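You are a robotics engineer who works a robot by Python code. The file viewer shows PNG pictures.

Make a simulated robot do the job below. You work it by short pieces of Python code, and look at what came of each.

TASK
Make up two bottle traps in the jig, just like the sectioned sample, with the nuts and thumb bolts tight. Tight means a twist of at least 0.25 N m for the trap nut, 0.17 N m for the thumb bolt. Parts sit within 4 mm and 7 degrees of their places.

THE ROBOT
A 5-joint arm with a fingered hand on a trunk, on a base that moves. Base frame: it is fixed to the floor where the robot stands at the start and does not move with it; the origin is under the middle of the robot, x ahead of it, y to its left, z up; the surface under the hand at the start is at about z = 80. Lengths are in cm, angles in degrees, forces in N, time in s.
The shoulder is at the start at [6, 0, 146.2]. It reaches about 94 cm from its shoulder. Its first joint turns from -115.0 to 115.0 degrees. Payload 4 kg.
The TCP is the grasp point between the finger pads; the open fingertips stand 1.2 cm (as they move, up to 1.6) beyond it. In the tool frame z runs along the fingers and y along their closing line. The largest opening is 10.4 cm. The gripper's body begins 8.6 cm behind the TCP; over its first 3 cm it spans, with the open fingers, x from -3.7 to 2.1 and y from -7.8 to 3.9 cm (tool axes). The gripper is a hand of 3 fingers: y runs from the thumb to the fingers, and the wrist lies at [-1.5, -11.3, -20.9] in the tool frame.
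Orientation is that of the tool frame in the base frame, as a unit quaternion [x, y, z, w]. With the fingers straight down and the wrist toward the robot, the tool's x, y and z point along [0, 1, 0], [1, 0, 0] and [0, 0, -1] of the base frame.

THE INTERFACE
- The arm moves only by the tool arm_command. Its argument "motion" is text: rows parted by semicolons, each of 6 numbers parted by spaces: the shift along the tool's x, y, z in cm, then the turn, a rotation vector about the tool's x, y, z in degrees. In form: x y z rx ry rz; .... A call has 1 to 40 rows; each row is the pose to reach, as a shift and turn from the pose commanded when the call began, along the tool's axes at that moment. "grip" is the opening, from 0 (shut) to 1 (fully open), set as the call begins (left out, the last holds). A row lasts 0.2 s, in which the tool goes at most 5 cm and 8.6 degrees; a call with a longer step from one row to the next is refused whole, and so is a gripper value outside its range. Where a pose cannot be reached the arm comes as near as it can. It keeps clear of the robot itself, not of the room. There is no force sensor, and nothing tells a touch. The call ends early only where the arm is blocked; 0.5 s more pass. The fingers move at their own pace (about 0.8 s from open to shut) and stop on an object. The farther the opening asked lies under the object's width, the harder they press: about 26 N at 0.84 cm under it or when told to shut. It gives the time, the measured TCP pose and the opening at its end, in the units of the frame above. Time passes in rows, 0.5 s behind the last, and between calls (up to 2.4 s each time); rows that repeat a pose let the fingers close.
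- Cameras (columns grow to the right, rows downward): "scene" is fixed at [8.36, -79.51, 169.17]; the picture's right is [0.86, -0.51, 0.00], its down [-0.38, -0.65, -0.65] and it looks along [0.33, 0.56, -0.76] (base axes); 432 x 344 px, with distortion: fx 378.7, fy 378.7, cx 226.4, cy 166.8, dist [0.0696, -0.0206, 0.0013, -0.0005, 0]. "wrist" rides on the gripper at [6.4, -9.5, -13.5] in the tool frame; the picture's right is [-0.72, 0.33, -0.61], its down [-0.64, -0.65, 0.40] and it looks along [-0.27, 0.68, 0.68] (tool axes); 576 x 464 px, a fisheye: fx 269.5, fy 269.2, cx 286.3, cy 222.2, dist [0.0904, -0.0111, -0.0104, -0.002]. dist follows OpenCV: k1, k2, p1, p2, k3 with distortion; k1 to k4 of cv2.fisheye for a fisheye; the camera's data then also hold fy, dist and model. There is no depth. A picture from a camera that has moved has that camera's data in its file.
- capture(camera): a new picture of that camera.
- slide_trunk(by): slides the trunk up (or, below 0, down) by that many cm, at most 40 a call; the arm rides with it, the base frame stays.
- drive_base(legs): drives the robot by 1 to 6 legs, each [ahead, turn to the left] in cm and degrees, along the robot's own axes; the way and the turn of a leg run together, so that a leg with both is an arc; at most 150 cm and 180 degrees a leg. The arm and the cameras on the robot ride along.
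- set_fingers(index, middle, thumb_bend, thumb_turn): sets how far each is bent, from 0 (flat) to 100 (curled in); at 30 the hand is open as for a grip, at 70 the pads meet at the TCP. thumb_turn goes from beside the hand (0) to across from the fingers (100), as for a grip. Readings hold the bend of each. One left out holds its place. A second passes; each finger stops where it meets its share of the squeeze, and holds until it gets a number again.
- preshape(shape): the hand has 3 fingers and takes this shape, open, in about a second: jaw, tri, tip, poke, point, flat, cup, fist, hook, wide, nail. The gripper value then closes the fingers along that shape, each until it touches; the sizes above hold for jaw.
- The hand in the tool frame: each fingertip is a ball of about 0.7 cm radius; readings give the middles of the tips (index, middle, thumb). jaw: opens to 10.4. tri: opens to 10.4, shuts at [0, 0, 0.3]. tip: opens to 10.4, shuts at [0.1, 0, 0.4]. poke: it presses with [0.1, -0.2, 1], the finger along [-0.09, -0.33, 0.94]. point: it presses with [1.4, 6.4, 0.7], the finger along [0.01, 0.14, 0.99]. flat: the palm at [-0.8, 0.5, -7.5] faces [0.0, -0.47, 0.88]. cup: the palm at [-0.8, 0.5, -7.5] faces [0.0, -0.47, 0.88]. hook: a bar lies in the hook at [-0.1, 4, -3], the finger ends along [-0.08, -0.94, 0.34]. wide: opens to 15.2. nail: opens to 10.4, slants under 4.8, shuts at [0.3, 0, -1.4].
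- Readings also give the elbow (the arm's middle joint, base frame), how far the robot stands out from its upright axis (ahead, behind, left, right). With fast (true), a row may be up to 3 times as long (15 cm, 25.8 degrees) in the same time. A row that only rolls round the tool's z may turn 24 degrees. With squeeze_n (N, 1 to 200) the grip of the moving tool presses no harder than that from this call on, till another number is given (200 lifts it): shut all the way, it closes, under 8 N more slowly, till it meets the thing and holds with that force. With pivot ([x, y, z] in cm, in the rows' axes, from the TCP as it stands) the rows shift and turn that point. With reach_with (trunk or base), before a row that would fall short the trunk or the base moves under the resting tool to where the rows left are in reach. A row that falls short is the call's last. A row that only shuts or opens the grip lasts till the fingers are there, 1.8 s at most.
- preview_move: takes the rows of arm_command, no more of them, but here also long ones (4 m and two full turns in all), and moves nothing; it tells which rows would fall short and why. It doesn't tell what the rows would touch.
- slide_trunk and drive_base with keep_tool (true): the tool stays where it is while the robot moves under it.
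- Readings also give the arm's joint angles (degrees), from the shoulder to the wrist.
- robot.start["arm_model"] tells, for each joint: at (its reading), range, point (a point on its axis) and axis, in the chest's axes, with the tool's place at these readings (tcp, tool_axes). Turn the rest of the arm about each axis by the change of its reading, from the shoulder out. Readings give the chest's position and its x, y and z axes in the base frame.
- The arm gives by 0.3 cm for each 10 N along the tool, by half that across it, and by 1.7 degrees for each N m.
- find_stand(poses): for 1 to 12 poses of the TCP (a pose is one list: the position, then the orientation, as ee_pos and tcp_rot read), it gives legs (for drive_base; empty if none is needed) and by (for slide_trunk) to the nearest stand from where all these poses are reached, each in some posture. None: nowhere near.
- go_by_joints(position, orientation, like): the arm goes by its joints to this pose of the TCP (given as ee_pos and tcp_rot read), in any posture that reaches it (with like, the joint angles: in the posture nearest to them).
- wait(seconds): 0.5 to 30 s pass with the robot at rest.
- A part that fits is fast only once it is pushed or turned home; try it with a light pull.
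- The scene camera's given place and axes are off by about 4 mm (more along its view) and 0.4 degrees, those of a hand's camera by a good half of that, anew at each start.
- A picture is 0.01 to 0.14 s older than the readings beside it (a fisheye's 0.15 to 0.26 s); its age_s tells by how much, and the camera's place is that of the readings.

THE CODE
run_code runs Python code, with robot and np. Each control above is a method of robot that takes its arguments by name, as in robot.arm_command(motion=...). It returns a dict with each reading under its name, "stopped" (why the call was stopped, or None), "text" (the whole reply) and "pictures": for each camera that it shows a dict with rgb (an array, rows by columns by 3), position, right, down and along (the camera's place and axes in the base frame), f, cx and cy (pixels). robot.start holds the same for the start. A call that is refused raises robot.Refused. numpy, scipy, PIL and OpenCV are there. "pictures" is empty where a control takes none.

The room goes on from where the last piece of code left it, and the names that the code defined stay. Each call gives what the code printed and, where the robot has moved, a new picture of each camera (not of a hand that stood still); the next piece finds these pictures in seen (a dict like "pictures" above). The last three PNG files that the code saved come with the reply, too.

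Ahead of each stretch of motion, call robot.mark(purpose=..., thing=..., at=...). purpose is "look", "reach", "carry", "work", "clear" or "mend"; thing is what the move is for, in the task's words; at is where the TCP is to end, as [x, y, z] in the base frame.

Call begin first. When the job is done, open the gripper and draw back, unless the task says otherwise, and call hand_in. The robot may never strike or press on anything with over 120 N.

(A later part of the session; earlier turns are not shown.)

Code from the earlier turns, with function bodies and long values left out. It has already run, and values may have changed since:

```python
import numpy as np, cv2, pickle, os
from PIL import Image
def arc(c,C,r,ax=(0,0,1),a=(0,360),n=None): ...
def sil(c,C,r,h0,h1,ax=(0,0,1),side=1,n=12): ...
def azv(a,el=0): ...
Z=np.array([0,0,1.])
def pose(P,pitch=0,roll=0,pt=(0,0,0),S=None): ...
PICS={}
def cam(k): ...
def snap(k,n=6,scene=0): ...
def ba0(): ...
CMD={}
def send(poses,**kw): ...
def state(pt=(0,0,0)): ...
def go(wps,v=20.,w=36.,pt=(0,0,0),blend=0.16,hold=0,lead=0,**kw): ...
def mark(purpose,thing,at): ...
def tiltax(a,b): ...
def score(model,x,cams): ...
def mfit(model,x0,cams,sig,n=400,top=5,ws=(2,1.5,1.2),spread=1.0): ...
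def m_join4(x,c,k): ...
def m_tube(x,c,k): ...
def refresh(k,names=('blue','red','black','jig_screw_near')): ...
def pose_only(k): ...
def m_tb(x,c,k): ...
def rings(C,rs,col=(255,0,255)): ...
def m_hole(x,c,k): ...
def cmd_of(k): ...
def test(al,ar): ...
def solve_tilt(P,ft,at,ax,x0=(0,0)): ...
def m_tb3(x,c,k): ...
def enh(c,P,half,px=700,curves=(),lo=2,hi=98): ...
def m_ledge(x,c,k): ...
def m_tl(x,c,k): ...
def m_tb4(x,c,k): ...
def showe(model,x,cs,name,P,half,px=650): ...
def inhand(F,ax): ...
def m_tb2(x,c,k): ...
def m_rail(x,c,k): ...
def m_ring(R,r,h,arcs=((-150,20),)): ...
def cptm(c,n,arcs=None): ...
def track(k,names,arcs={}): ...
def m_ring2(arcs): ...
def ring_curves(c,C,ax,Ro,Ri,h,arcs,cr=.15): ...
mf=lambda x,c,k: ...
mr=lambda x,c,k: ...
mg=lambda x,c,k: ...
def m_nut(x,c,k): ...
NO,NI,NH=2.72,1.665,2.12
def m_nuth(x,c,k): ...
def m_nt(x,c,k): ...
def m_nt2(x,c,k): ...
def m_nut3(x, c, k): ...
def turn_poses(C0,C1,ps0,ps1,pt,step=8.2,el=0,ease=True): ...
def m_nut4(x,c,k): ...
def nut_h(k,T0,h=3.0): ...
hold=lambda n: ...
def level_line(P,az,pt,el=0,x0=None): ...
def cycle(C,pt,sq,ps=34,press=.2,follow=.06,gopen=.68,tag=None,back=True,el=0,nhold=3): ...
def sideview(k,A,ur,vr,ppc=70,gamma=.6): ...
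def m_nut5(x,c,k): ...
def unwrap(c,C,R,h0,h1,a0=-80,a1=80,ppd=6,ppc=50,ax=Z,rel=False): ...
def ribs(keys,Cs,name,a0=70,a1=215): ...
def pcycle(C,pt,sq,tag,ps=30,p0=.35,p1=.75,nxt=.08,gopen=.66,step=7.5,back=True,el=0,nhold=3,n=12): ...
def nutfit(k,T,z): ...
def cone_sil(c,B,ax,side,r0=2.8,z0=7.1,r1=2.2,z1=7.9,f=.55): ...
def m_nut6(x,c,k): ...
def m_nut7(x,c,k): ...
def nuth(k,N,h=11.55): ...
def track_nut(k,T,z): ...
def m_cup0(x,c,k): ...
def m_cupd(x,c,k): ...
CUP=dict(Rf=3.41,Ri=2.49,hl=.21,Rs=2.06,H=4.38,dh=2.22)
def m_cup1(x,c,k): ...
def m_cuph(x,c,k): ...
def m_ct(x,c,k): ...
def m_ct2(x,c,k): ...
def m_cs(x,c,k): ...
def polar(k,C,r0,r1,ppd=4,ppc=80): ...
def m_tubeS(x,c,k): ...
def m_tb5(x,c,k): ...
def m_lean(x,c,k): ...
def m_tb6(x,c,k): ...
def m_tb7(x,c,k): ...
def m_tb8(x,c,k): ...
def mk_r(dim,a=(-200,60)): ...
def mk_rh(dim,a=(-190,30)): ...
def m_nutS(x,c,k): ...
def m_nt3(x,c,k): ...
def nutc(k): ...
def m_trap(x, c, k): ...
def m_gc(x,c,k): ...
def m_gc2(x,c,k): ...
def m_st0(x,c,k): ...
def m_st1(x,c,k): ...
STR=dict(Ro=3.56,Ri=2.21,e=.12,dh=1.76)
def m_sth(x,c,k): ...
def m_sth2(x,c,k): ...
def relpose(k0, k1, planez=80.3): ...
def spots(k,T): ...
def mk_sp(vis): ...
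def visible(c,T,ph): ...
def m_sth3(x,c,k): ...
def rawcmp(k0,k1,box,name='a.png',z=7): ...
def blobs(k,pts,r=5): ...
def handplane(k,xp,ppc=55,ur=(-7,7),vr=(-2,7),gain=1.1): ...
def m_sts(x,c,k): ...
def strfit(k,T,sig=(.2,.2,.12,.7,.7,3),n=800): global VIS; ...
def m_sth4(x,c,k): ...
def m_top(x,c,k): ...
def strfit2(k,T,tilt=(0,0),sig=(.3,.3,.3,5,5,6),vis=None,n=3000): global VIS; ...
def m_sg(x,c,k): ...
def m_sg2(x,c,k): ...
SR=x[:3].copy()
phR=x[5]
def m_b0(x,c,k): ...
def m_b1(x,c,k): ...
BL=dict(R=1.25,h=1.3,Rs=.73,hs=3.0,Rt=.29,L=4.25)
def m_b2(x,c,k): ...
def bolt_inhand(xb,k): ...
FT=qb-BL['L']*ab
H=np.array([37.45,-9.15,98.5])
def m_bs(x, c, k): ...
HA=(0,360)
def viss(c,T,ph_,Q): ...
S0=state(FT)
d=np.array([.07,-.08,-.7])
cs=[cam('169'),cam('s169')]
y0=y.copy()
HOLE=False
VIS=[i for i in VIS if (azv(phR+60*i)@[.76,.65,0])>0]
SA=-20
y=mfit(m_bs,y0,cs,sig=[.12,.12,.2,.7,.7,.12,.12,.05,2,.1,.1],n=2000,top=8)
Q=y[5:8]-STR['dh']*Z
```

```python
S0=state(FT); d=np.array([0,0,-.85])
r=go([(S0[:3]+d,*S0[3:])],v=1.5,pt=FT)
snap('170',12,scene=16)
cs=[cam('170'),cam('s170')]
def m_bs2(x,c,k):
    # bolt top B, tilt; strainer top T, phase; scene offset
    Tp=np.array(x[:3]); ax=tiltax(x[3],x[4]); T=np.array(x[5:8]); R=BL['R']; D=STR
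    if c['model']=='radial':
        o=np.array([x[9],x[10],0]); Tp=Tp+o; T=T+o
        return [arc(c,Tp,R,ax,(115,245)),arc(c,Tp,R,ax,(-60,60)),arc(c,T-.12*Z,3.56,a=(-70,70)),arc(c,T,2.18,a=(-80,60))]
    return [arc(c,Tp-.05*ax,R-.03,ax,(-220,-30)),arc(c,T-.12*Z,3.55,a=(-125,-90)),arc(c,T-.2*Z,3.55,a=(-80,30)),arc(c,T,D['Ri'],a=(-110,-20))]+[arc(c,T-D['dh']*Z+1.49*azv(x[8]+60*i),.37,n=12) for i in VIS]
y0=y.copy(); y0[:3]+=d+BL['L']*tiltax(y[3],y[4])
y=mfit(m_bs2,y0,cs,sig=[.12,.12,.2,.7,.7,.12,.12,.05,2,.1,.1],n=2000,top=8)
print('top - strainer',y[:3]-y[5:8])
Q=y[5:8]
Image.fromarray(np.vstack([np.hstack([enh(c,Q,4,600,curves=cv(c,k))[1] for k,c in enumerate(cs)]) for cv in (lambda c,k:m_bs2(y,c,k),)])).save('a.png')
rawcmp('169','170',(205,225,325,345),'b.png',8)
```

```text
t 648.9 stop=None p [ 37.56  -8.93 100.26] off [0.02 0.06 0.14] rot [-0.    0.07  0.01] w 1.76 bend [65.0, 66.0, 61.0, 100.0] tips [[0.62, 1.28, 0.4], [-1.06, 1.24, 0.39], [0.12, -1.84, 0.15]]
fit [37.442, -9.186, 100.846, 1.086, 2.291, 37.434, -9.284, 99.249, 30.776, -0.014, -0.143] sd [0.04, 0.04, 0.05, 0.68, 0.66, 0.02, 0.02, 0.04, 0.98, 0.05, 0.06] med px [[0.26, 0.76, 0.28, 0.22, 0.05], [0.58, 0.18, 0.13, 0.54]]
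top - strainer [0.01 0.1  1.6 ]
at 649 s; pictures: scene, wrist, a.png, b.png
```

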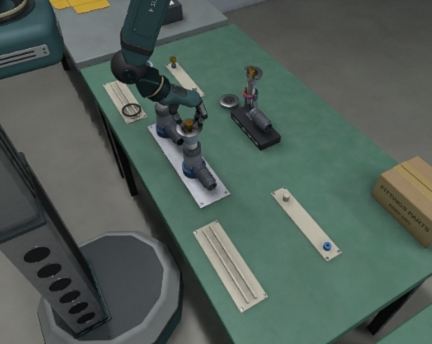

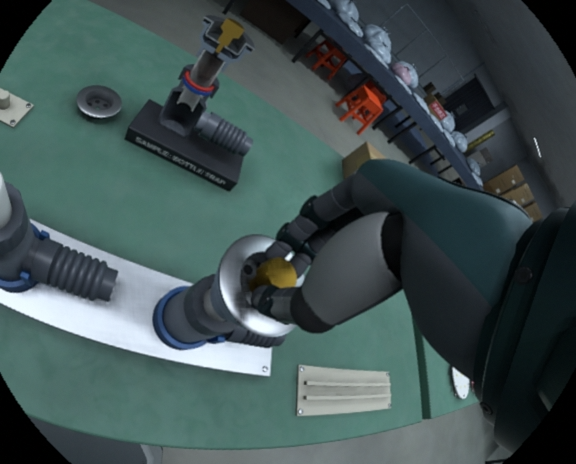

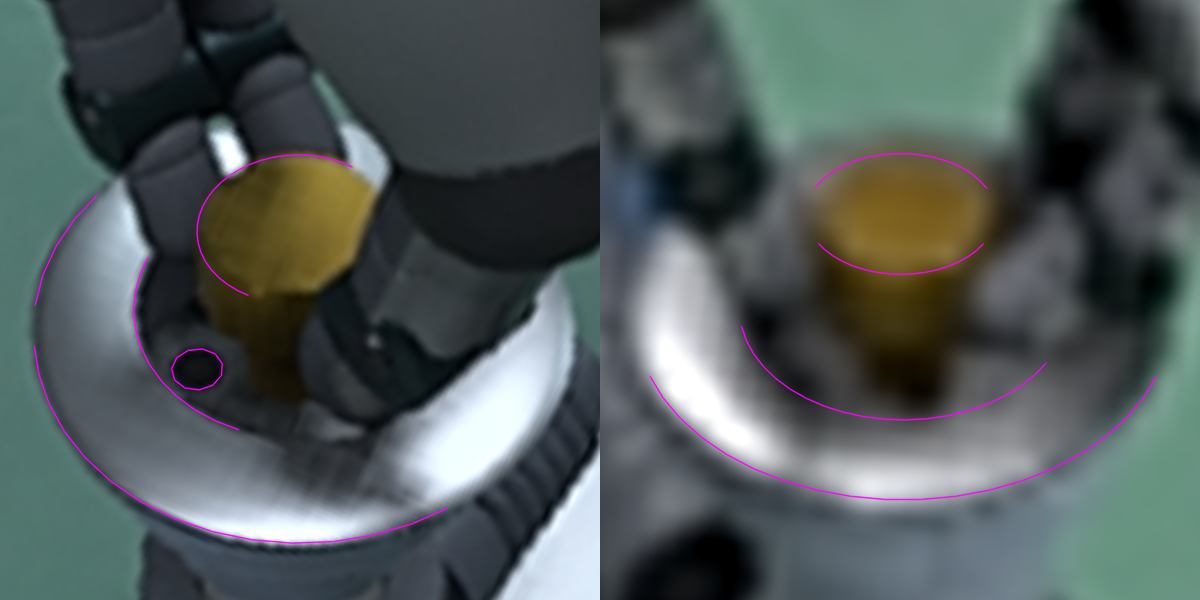

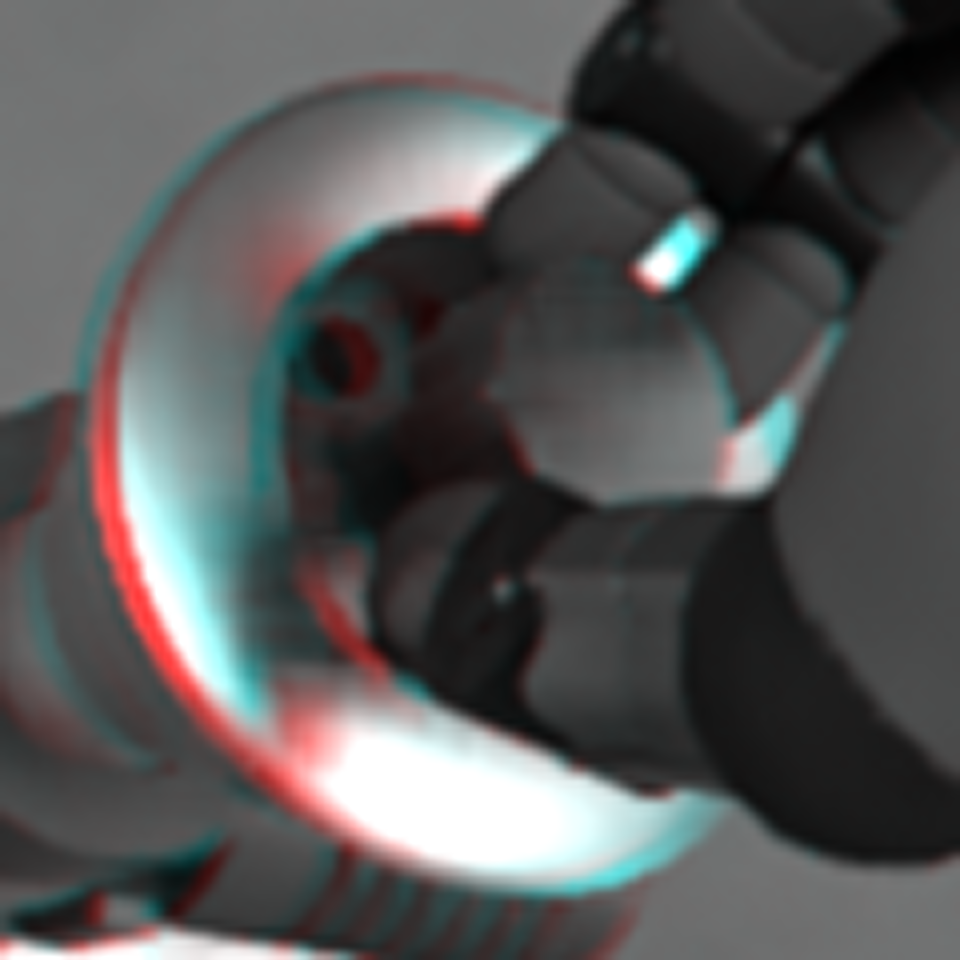

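```python
PTB=np.array([-.25,-.13,.35]); S0=state(PTB); print(S0)
CB=S0[:3].copy()
mark('work','thumb bolt (right trap)',CMD['p'])
W=turn_poses(CB,CB+.03*Z,0,-30,PTB,step=6)
r=send(W)
snap('171',12,scene=16)
cs=[cam('171'),cam('s171')]
Image.fromarray(np.hstack([enh(c,Q,4.5,700)[1] for k,c in enumerate(cs)])).save('a.png')
```

```text
[37.35 -9.19 99.77 -2.21  0.68]
t 650.9 stop=None p [ 37.67  -9.33 100.25] off [ 0.16 -0.11  0.03] rot [-0.26 -0.    0.13] w 1.78 bend [66.0, 67.0, 62.0, 100.0] tips [[0.62, 1.28, 0.4], [-1.06, 1.24, 0.39], [0.01, -1.9, 0.31]]
at 651 s; pictures: scene, wrist, a.png
```

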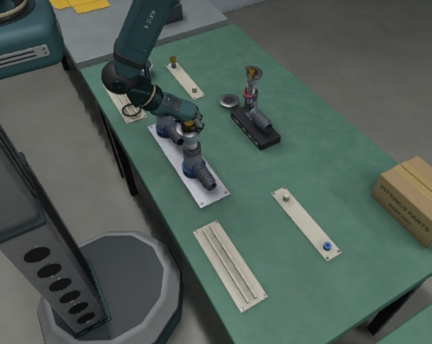

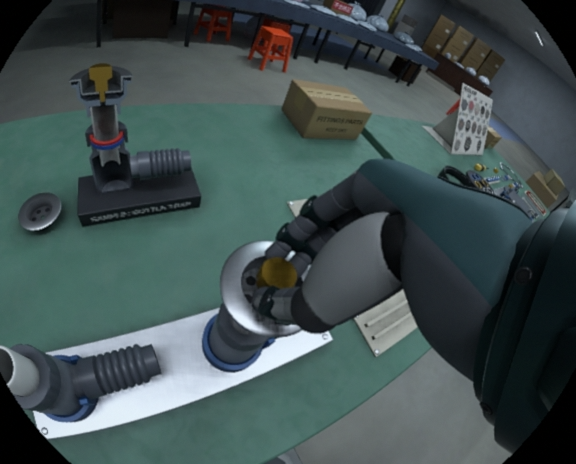

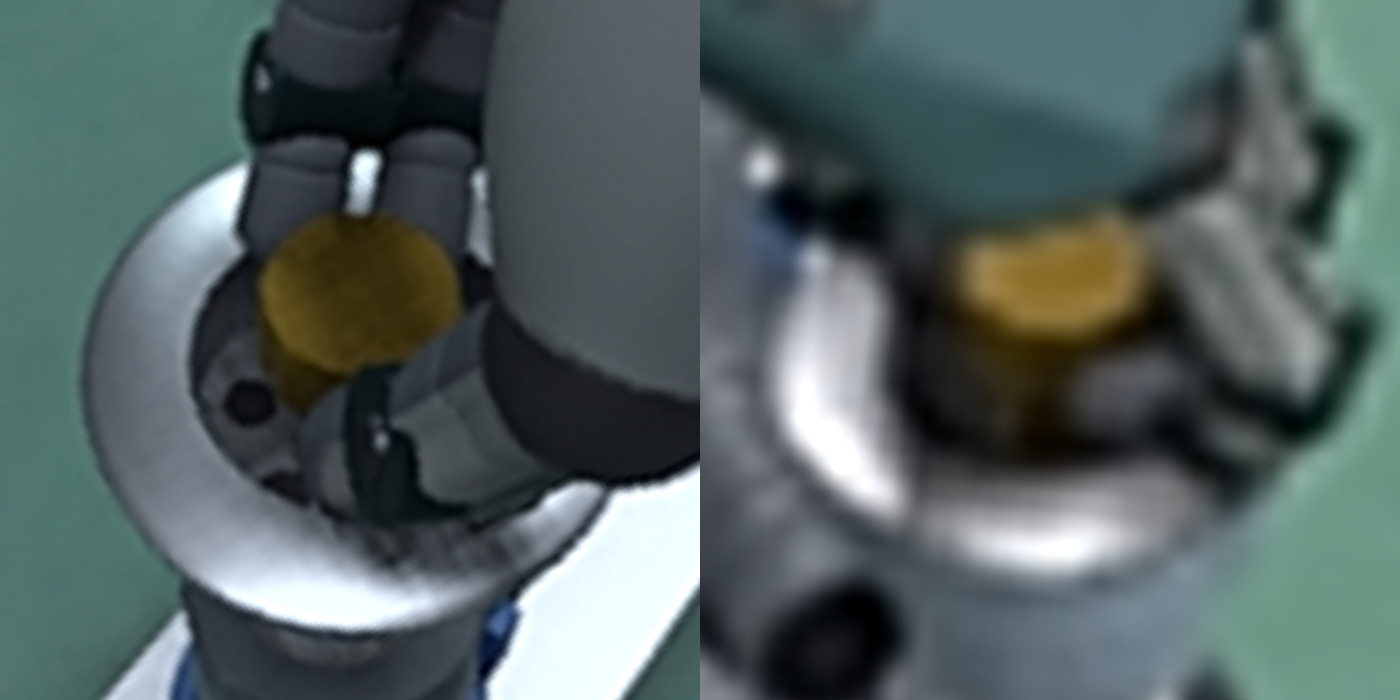

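```python
C1=np.r_[CB[:2],100.25]
r=send(hold(2)+turn_poses(CB+.2*Z,C1,-30,30,PTB,step=12),grip=.36,fast=True)
snap('172',12,scene=16)
cs=[cam('172'),cam('s172')]
def m_bs3(x,c,k):
    # bolt top B; strainer top T; scene offset
    Tp=np.array(x[:3]); T=np.array(x[3:6]); R=BL['R']; D=STR
    if c['model']=='radial':
        o=np.array([x[6],x[7],0]); Tp=Tp+o; T=T+o
        return [arc(c,Tp,R,a=(115,245)),arc(c,Tp,R,a=(-60,60)),arc(c,T-.12*Z,3.56,a=(-70,70)),arc(c,T,2.18,a=(-80,60))]
    return [arc(c,Tp-.05*Z,R-.03,a=(-230,10)),arc(c,T-.12*Z,3.55,a=(-125,-90)),arc(c,T-.2*Z,3.55,a=(-80,20)),arc(c,T,D['Ri'],a=(-110,0))]
y=mfit(m_bs3,np.r_[y[:3],y[5:8],0,-.15],cs,sig=[.2,.2,.2,.12,.12,.05,.1,.1],n=2000,top=8)
print('top - strainer',y[:3]-y[3:6],'spots',spots('172',y[3:6]))
showe(m_bs3,y,cs,'a.png',y[3:6],4.5,px=700)
```

```text
t 654.2 stop=None p [ 37.46  -8.8  100.54] off [0.05 0.01 0.06] rot [-0.03 -0.07  0.04] w 3.89 bend [54.0, 56.0, 55.0, 100.0] tips [[0.6, 2.73, 0.43], [-1.04, 2.6, 0.38], [-0.13, -2.91, 0.3]]
fit [37.348, -9.267, 100.386, 37.38, -9.382, 99.252, -0.011, -0.167] sd [0.06, 0.04, 0.05, 0.04, 0.03, 0.04, 0.06, 0.07] med px [[0.61, 0.46, 0.77, 0.53], [0.24, 0.56, 0.83, 0.13]]
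top - strainer [-0.03  0.12  1.13] spots 37
at 654 s; pictures: scene, wrist, a.png
```

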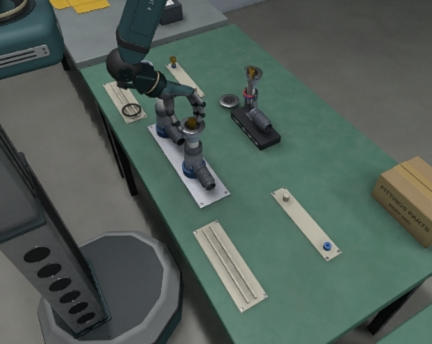

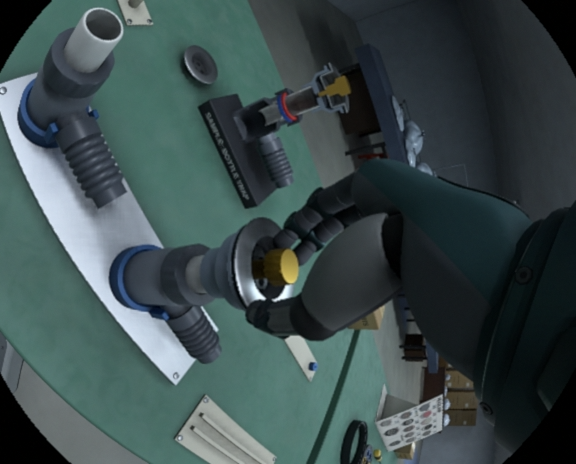

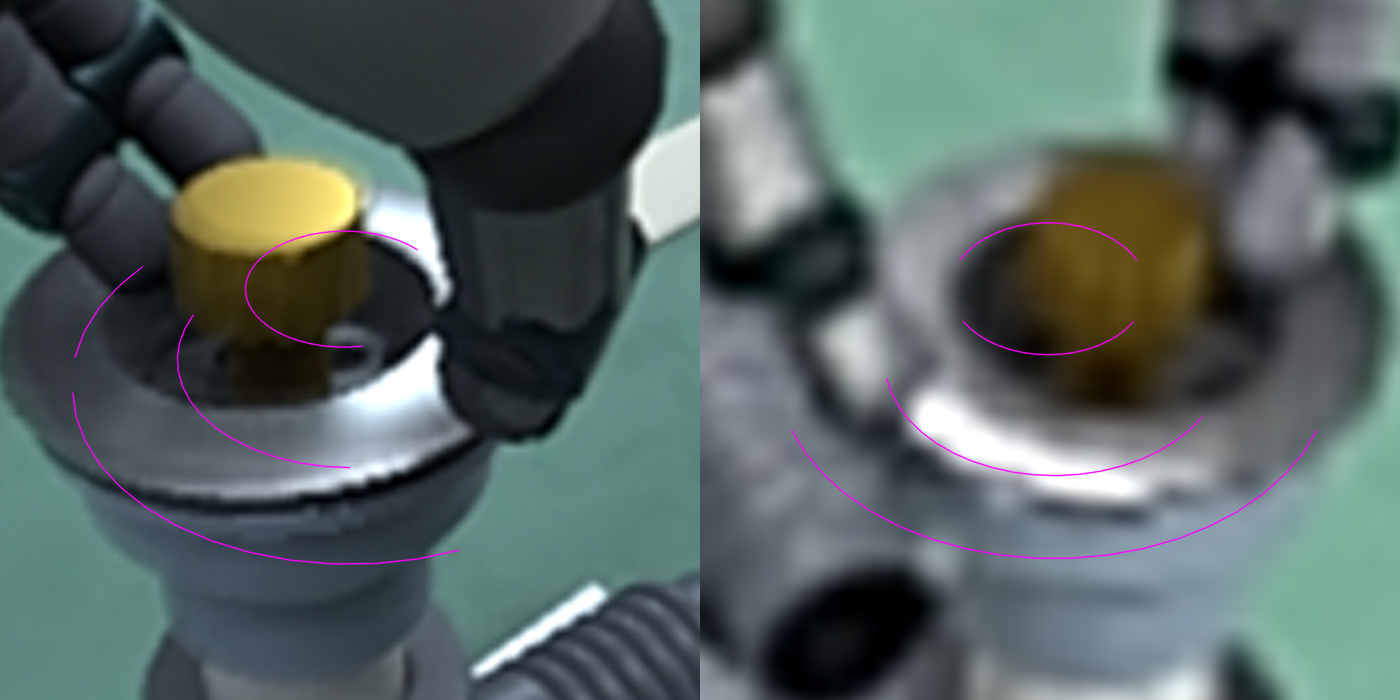

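```python
P=np.array([37.6,-9.1,91])
Image.fromarray(np.hstack([enh(cam('172'),P,12,750)[1],enh(cam('s172'),P,12,750)[1]])).save('a.png')
Image.fromarray(np.hstack([enh(cam('s'+k),P,10,500)[1] for k in ('170','171','172')])).save('b.png')
```

```text
at 654 s; pictures: a.png, b.png
```

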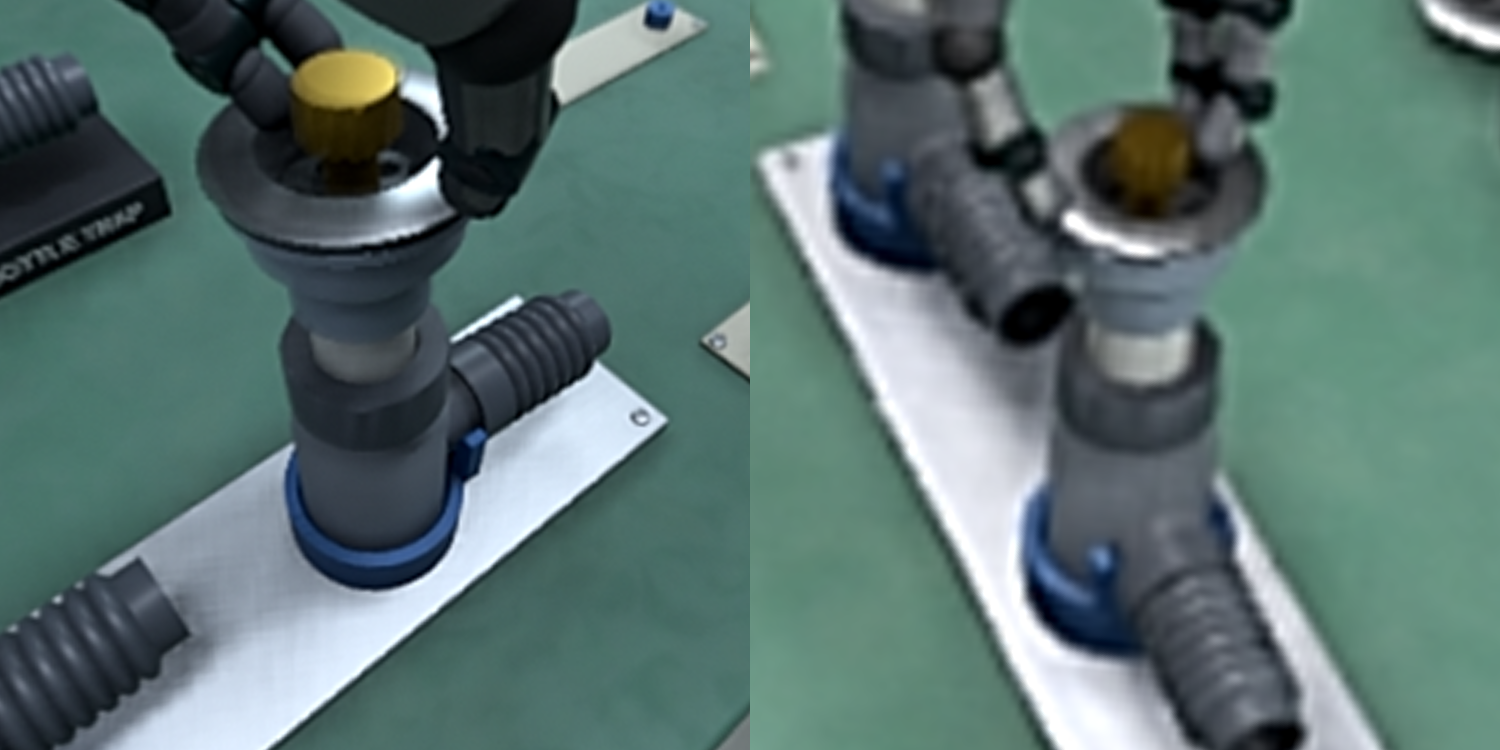

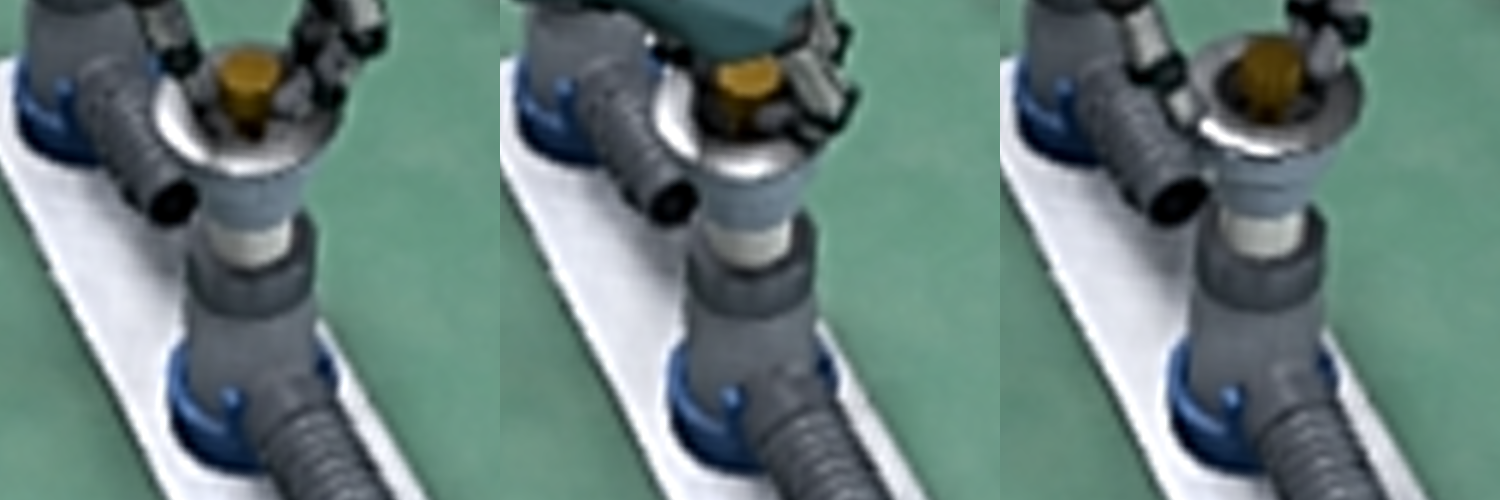

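```python
def m_full(x,c,k):
    # strainer top T, tilt; bolt top height hb and offset; nut top N (own xy); scene offset
    T=np.array(x[:3]); ax=tiltax(x[3],x[4]); Tp=T+x[5]*ax+[x[6],x[7],0]; R=BL['R']; D=STR; N=np.array([x[8],x[9],x[10]]); an=tiltax(x[13],x[14])
    if c['model']=='radial':
        o=np.array([x[11],x[12],0]); Tp=Tp+o; T=T+o; N=N+o
        return [arc(c,Tp,R,ax,(115,245)),arc(c,T-.12*ax,3.56,ax,(-60,110)),arc(c,T,2.18,ax,(-100,60)),arc(c,T-5*ax,CUP['Rs'],ax,(-60,60)),arc(c,N,1.66,an,(-65,65)),arc(c,N-(NH-.05)*an,NO,an,(-45,45)),sil(c,N,NO,-1.8,-.3,an,1,5),sil(c,N,NO,-1.8,-.3,an,-1,5)]
    return [arc(c,Tp-.05*ax,R-.03,ax,(-260,80)),arc(c,T-.12*ax,3.55,ax,(-125,-90)),arc(c,T-.2*ax,3.55,ax,(-80,30)),arc(c,T,D['Ri'],ax,(-100,60)),arc(c,T-5*ax,CUP['Rs'],ax,(-70,70)),arc(c,N,NO-.1,an,(-110,70)),sil(c,N,NO,-NH+.3,-.3,an,side=-1,n=6),arc(c,N-(NH-.05)*an,NO,an,(-80,60)),arc(c,N,1.63,an,(-70,70))]
y=mfit(m_full,np.r_[38.8,-8.6,99.5,4,2,1.55,0,0,38.3,-8.8,92.2,0,-.1,4,2],cs,sig=[.3,.3,.2,1.5,1.5,.15,.15,.15,.3,.3,.2,.1,.1,1.5,1.5],n=5000,top=12,ws=(3,2,1.5,1.2))
showe(m_full,y,cs,'a.png',y[:3]-3*Z,7,px=750)
def tipsrel(k,T,ax):
    st=PICS[k]['st']
    for n_,t in zip(('index','middle','thumb'),st['fingertips']):
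        d=st['p']+st['R']@np.array(t)-T; h=d@ax; print(' ',n_,'height %.2f radius %.2f'%(h,np.linalg.norm(d-h*ax)))
tipsrel('172',y[:3],tiltax(y[3],y[4]))
for k in ('170','171'): print(k); tipsrel(k,np.array([37.43,-9.28,99.25]),Z)
```

```text
fit [38.564, -8.991, 99.465, 3.644, 0.172, 1.585, -0.001, 0.001, 38.145, -9.118, 92.182, -0.079, -0.136, 4.086, 1.737] sd [0.04, 0.02, 0.04, 0.23, 0.28, 0.05, 0.07, 0.05, 0.04, 0.02, 0.06, 0.04, 0.06, 0.71, 0.65] med px [[0.21, 0.25, 0.2, 0.18, 0.19, 0.28, 0.44, 0.2, 0.13], [0.38, 0.21, 0.15, 0.18, 0.05, 0.12, 0.51, 0.37]]
  index height 0.55 radius 1.84
  middle height 1.21 radius 1.63
  thumb height 0.59 radius 4.00
170
  index height 0.66 radius 1.64
  middle height 0.66 radius 1.43
  thumb height 0.79 radius 1.89
171
  index height 0.87 radius 1.71
  middle height 0.25 radius 1.60
  thumb height 0.71 radius 1.72
at 654 s; pictures: a.png
```

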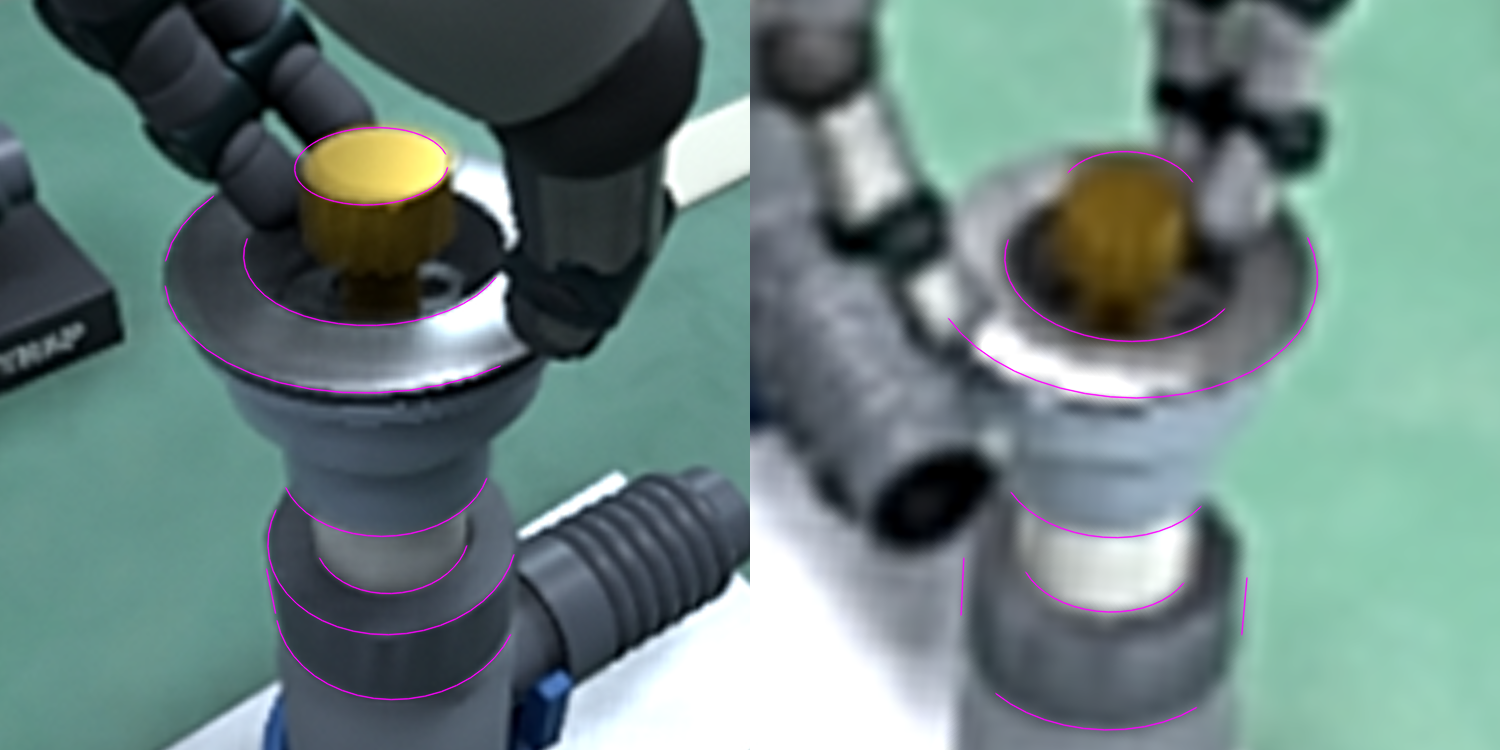

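```python
mark('mend','right trap (leans in its nest)',CMD['p'])
S0=state(PTB); print(S0)
r=send([pose(S0[:3]+.12*Z,*S0[3:],PTB)]*5,grip=0,squeeze_n=8)
snap('173',12,scene=16)
cs=[cam('173'),cam('s173')]
best=None
for t_ in (0,.5,1):
    y0=y.copy(); up=np.r_[37.45,-9.25,99.25,0,0,1.58,0,0,37.55,-9.2,92.0,y[11],y[12],0,0]; y0=up+(y-up)*t_
    yy=mfit(m_full,y0,cs,sig=[.3,.3,.15,1.5,1.5,.15,.15,.15,.2,.2,.15,.1,.1,1.5,1.5],n=1500,top=5,ws=(3,2,1.5,1.2)); s_=score(m_full,yy,cs); print(s_)
    if best is None or s_>best[0]: best=(s_,yy)
y1=best[1]
showe(m_full,y1,cs,'a.png',y1[:3]-3*Z,7,px=750)
tipsrel('173',y1[:3],tiltax(y1[3],y1[4]))
```

```text
[ 37.35  -9.19 100.25  -5.01 -33.21]
t 655.7 stop=None p [ 37.47  -8.85 100.56] off [ 0.06 -0.04 -0.04] rot [-0.04  0.08 -0.08] w 2.52 bend [63.0, 61.0, 61.0, 100.0] tips [[0.59, 1.74, 0.27], [-1.18, 1.88, 0.34], [0.01, -1.62, 0.23]]
fit [37.842, -9.088, 99.204, 0.945, -0.977, 1.561, 0.003, -0.173, 37.702, -9.137, 91.99, -0.049, -0.186, 0.95, 1.178] sd [0.04, 0.02, 0.04, 0.28, 0.35, 0.04, 0.05, 0.03, 0.03, 0.02, 0.06, 0.04, 0.06, 0.68, 0.62] med px [[0.18, 0.49, 0.3, 0.13, 0.69, 0.34, 0.49, 0.14, 0.09], [0.16, 0.1, 0.1, 0.14, 0.13, 0.07, 0.44, 0.23]]
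5.84462
fit [37.836, -9.082, 99.214, 0.998, -0.937, 1.56, -0.003, -0.174, 37.697, -9.13, 91.998, -0.047, -0.201, 1.41, 1.435] sd [0.04, 0.02, 0.04, 0.27, 0.35, 0.04, 0.05, 0.03, 0.03, 0.02, 0.06, 0.04, 0.06, 0.68, 0.61] med px [[0.17, 0.25, 0.25, 0.14, 0.67, 0.27, 0.45, 0.13, 0.11], [0.16, 0.09, 0.12, 0.14, 0.14, 0.07, 0.39, 0.27]]
5.842261
fit [37.842, -9.1, 99.225, 1.311, 0.019, 1.561, -0.019, -0.183, 37.691, -9.128, 91.999, -0.049, -0.201, 1.96, 1.553] sd [0.04, 0.03, 0.05, 0.26, 0.33, 0.04, 0.05, 0.03, 0.03, 0.02, 0.06, 0.04, 0.06, 0.71, 0.61] med px [[0.19, 0.7, 0.32, 0.17, 0.22, 0.32, 0.33, 0.09, 0.11], [0.15, 0.13, 0.2, 0.15, 0.13, 0.08, 0.3, 0.33]]
5.8230658
  index height 0.89 radius 1.61
  middle height 1.51 radius 1.78
  thumb height 1.11 radius 1.97
at 656 s; pictures: scene, wrist, a.png
```

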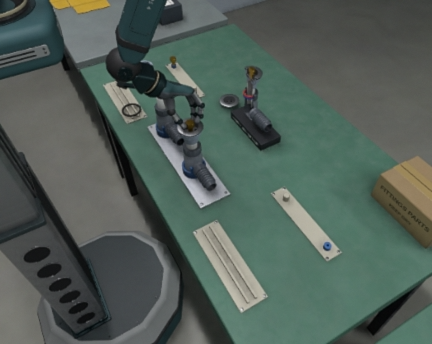

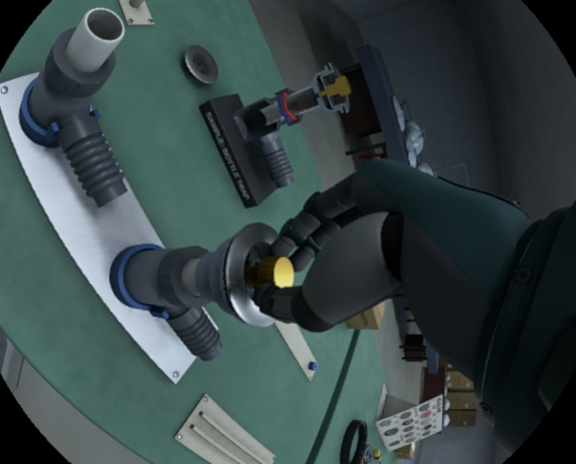

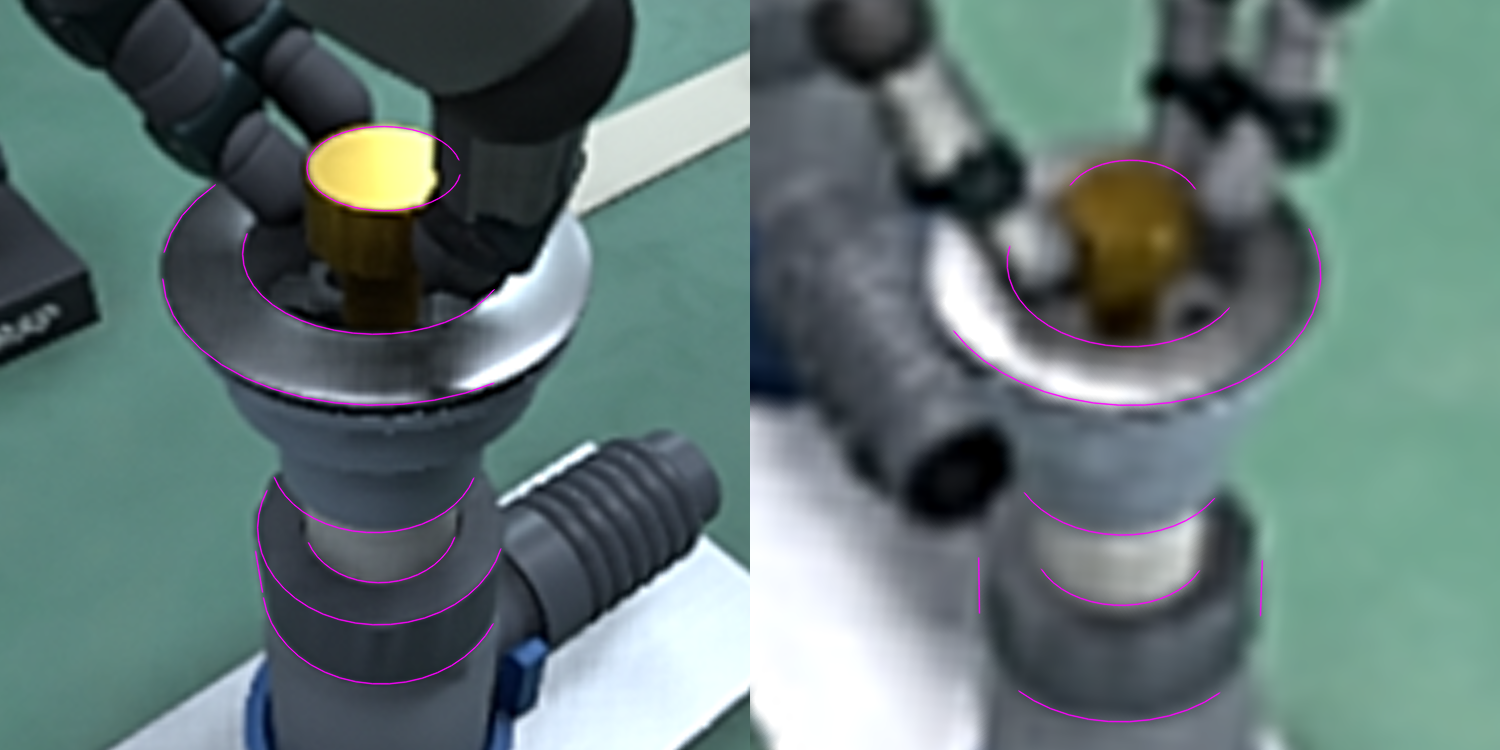

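```python
PT1=np.array([-.25,.12,.35]); S0=state(PT1); print(S0)
CB=np.array([37.5,-9.15,S0[2]])
mark('work','thumb bolt (right trap)',CMD['p'])
W=turn_poses(S0[:3]-.18*Z,CB-.25*Z,30,-30,PT1,step=7)
r=send(hold(2)+[pose(S0[:3]-.15*Z,*S0[3:],PT1)]+W,grip=0,squeeze_n=14)
snap('174',12,scene=16)
cs=[cam('174'),cam('s174')]
def m_e(x,c,k):
    T=np.array(x[:3]); ax=tiltax(x[3],x[4]); Tp=T+x[5]*ax+[x[6],x[7],0]; R=BL['R']; D=STR
    if c['model']=='radial':
        o=np.array([x[8],x[9],0]); Tp=Tp+o; T=T+o
        return [arc(c,Tp,R,ax,(-70,50)),arc(c,T-.12*ax,3.56,ax,(-95,40)),arc(c,T,2.18,ax,(-100,20)),arc(c,T-5*ax,CUP['Rs'],ax,(-60,60))]
    return [arc(c,Tp-.05*ax,R-.03,ax,(-270,-10)),arc(c,T-.12*ax,3.55,ax,(-145,-90)),arc(c,T-.2*ax,3.55,ax,(-80,50)),arc(c,T,D['Ri'],ax,(-125,-25))]
ye=mfit(m_e,np.r_[37.55,-9.15,99.25,0,0,1.5,0,0,0,-.15],cs,sig=[.25,.25,.08,1,1,.15,.1,.1,.1,.1],n=2000,top=8)
showe(m_e,ye,cs,'a.png',ye[:3],4.5,px=700)
tipsrel('174',ye[:3],tiltax(ye[3],ye[4]))
```

```text
[ 37.6   -9.14 100.37  -5.01 -33.23]
t 659.2 stop=None p [ 37.47  -9.21 100.55] off [-0.02 -0.22  0.01] rot [-0.07  0.07 -0.17] w 2.07 bend [64.0, 63.0, 63.0, 100.0] tips [[0.58, 1.64, 0.38], [-1.08, 1.76, 0.27], [0.08, -1.43, 0.15]]
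fit [37.552, -9.453, 99.273, -0.351, -0.77, 1.494, -0.104, -0.051, 0.041, -0.156] sd [0.03, 0.02, 0.05, 0.58, 0.61, 0.06, 0.03, 0.03, 0.04, 0.07] med px [[0.19, 0.81, 0.44, 0.11], [0.18, 0.11, 0.27, 0.25]]
  index height 1.14 radius 1.61
  middle height 0.64 radius 1.71
  thumb height 1.15 radius 1.69
at 659 s; pictures: scene, wrist, a.png
```

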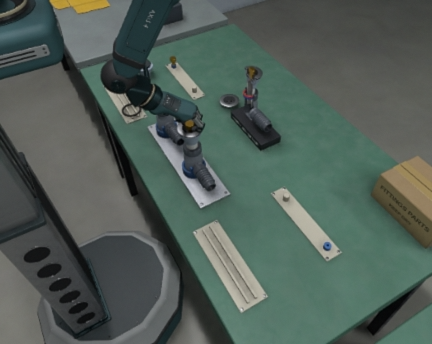

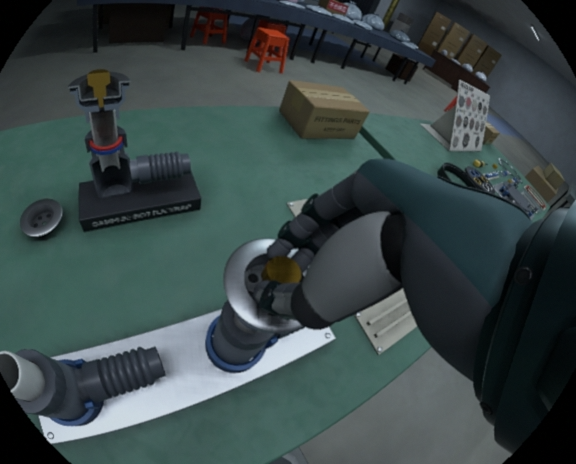

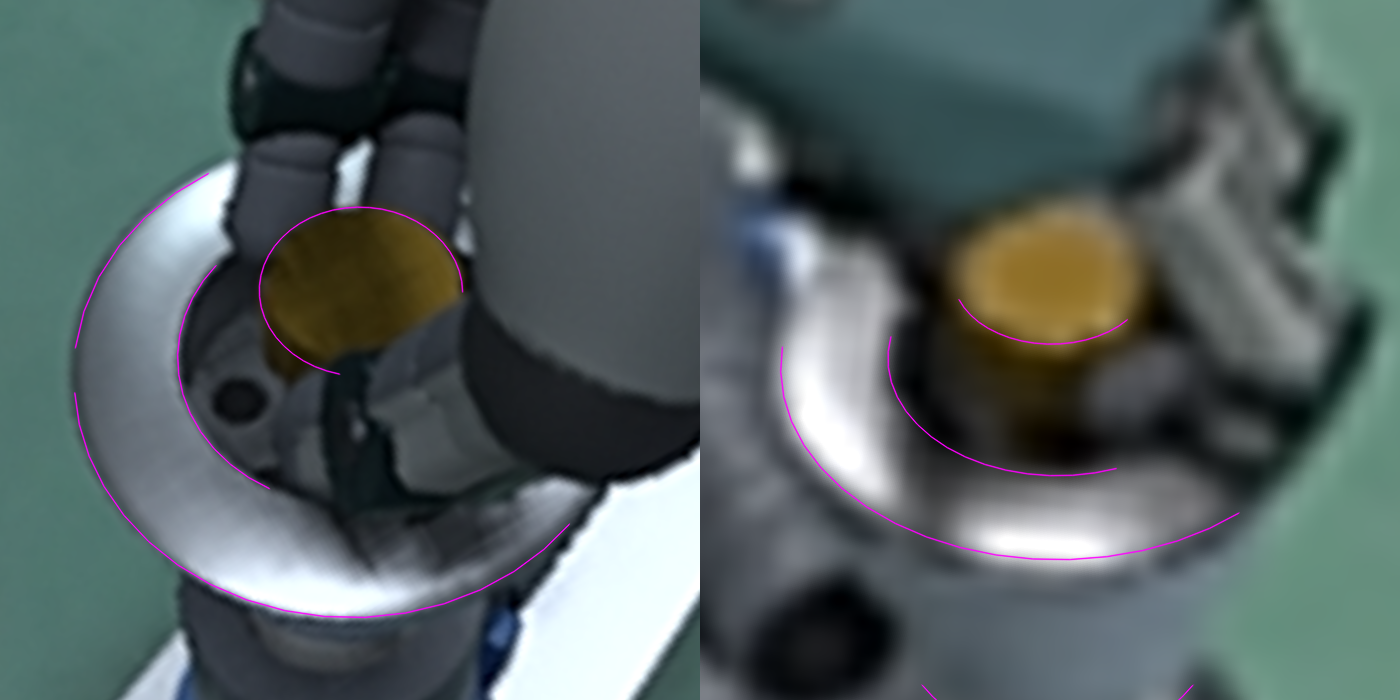

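```python
PTB=np.array([-.25,-.08,.35]); S0=state(PTB); print(S0)
CB=np.array([37.5,-9.15,100.42])
r=send([pose(S0[:3]+.3*Z,*S0[3:],PTB)]*2+turn_poses(S0[:3]+.3*Z,CB,-30,30,PTB,step=12),grip=.29,fast=True)
snap('175',12,scene=16)
def m_o(x,c,k):
    T=np.array(x[:3]); ax=tiltax(x[3],x[4]); Tp=T+x[5]*ax+[x[6],x[7],0]; R=BL['R']; D=STR
    if c['model']=='radial':
        o=np.array([x[8],x[9],0]); Tp=Tp+o; T=T+o
        return [arc(c,Tp,R,ax,(135,245)),arc(c,T-.12*ax,3.56,ax,(-40,110)),arc(c,T,2.18,ax,(-50,70)),arc(c,T-5*ax,CUP['Rs'],ax,(-60,60))]
    return [arc(c,Tp-.05*ax,R-.03,ax,(-250,60)),arc(c,T-.12*ax,3.55,ax,(-125,-90)),arc(c,T-.2*ax,3.55,ax,(-80,25)),arc(c,T,D['Ri'],ax,(-100,30)),arc(c,T-5*ax,CUP['Rs'],ax,(-70,70))]
def ofit(k,C=(37.55,-9.15),hb=1.45,name='a.png',m=None):
    m=m or m_o; cs=[cam(k),cam('s'+k)]
    yo=mfit(m,np.r_[C[0],C[1],99.25,0,0,hb,0,0,0,-.15],cs,sig=[.3,.3,.08,1,1,.2,.12,.12,.1,.1],n=2000,top=8)
    if name: showe(m,yo,cs,name,yo[:3]-.5*Z,4.5,px=700)
    tipsrel(k,yo[:3],tiltax(yo[3],yo[4])); return yo
yo=ofit('175')
```

```text
[ 37.37  -9.   100.12  -5.36  34.25]
t 661.7 stop=None p [ 37.6   -8.75 100.59] off [ 0.09  0.03 -0.06] rot [-0.18  0.01  0.15] w 3.08 bend [58.0, 59.0, 58.0, 100.0] tips [[0.6, 2.15, 0.43], [-1.11, 2.19, 0.35], [0.06, -2.29, 0.3]]
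fit [37.795, -9.128, 99.256, 0.191, -0.149, 1.538, -0.018, -0.128, -0.041, -0.158] sd [0.04, 0.02, 0.04, 0.26, 0.33, 0.04, 0.05, 0.04, 0.05, 0.06] med px [[0.3, 0.15, 0.17, 0.17, 0.39], [0.11, 0.11, 0.36, 0.18]]
  index height 0.71 radius 2.19
  middle height 1.43 radius 2.20
  thumb height 1.03 radius 2.43
at 662 s; pictures: scene, wrist, a.png
```

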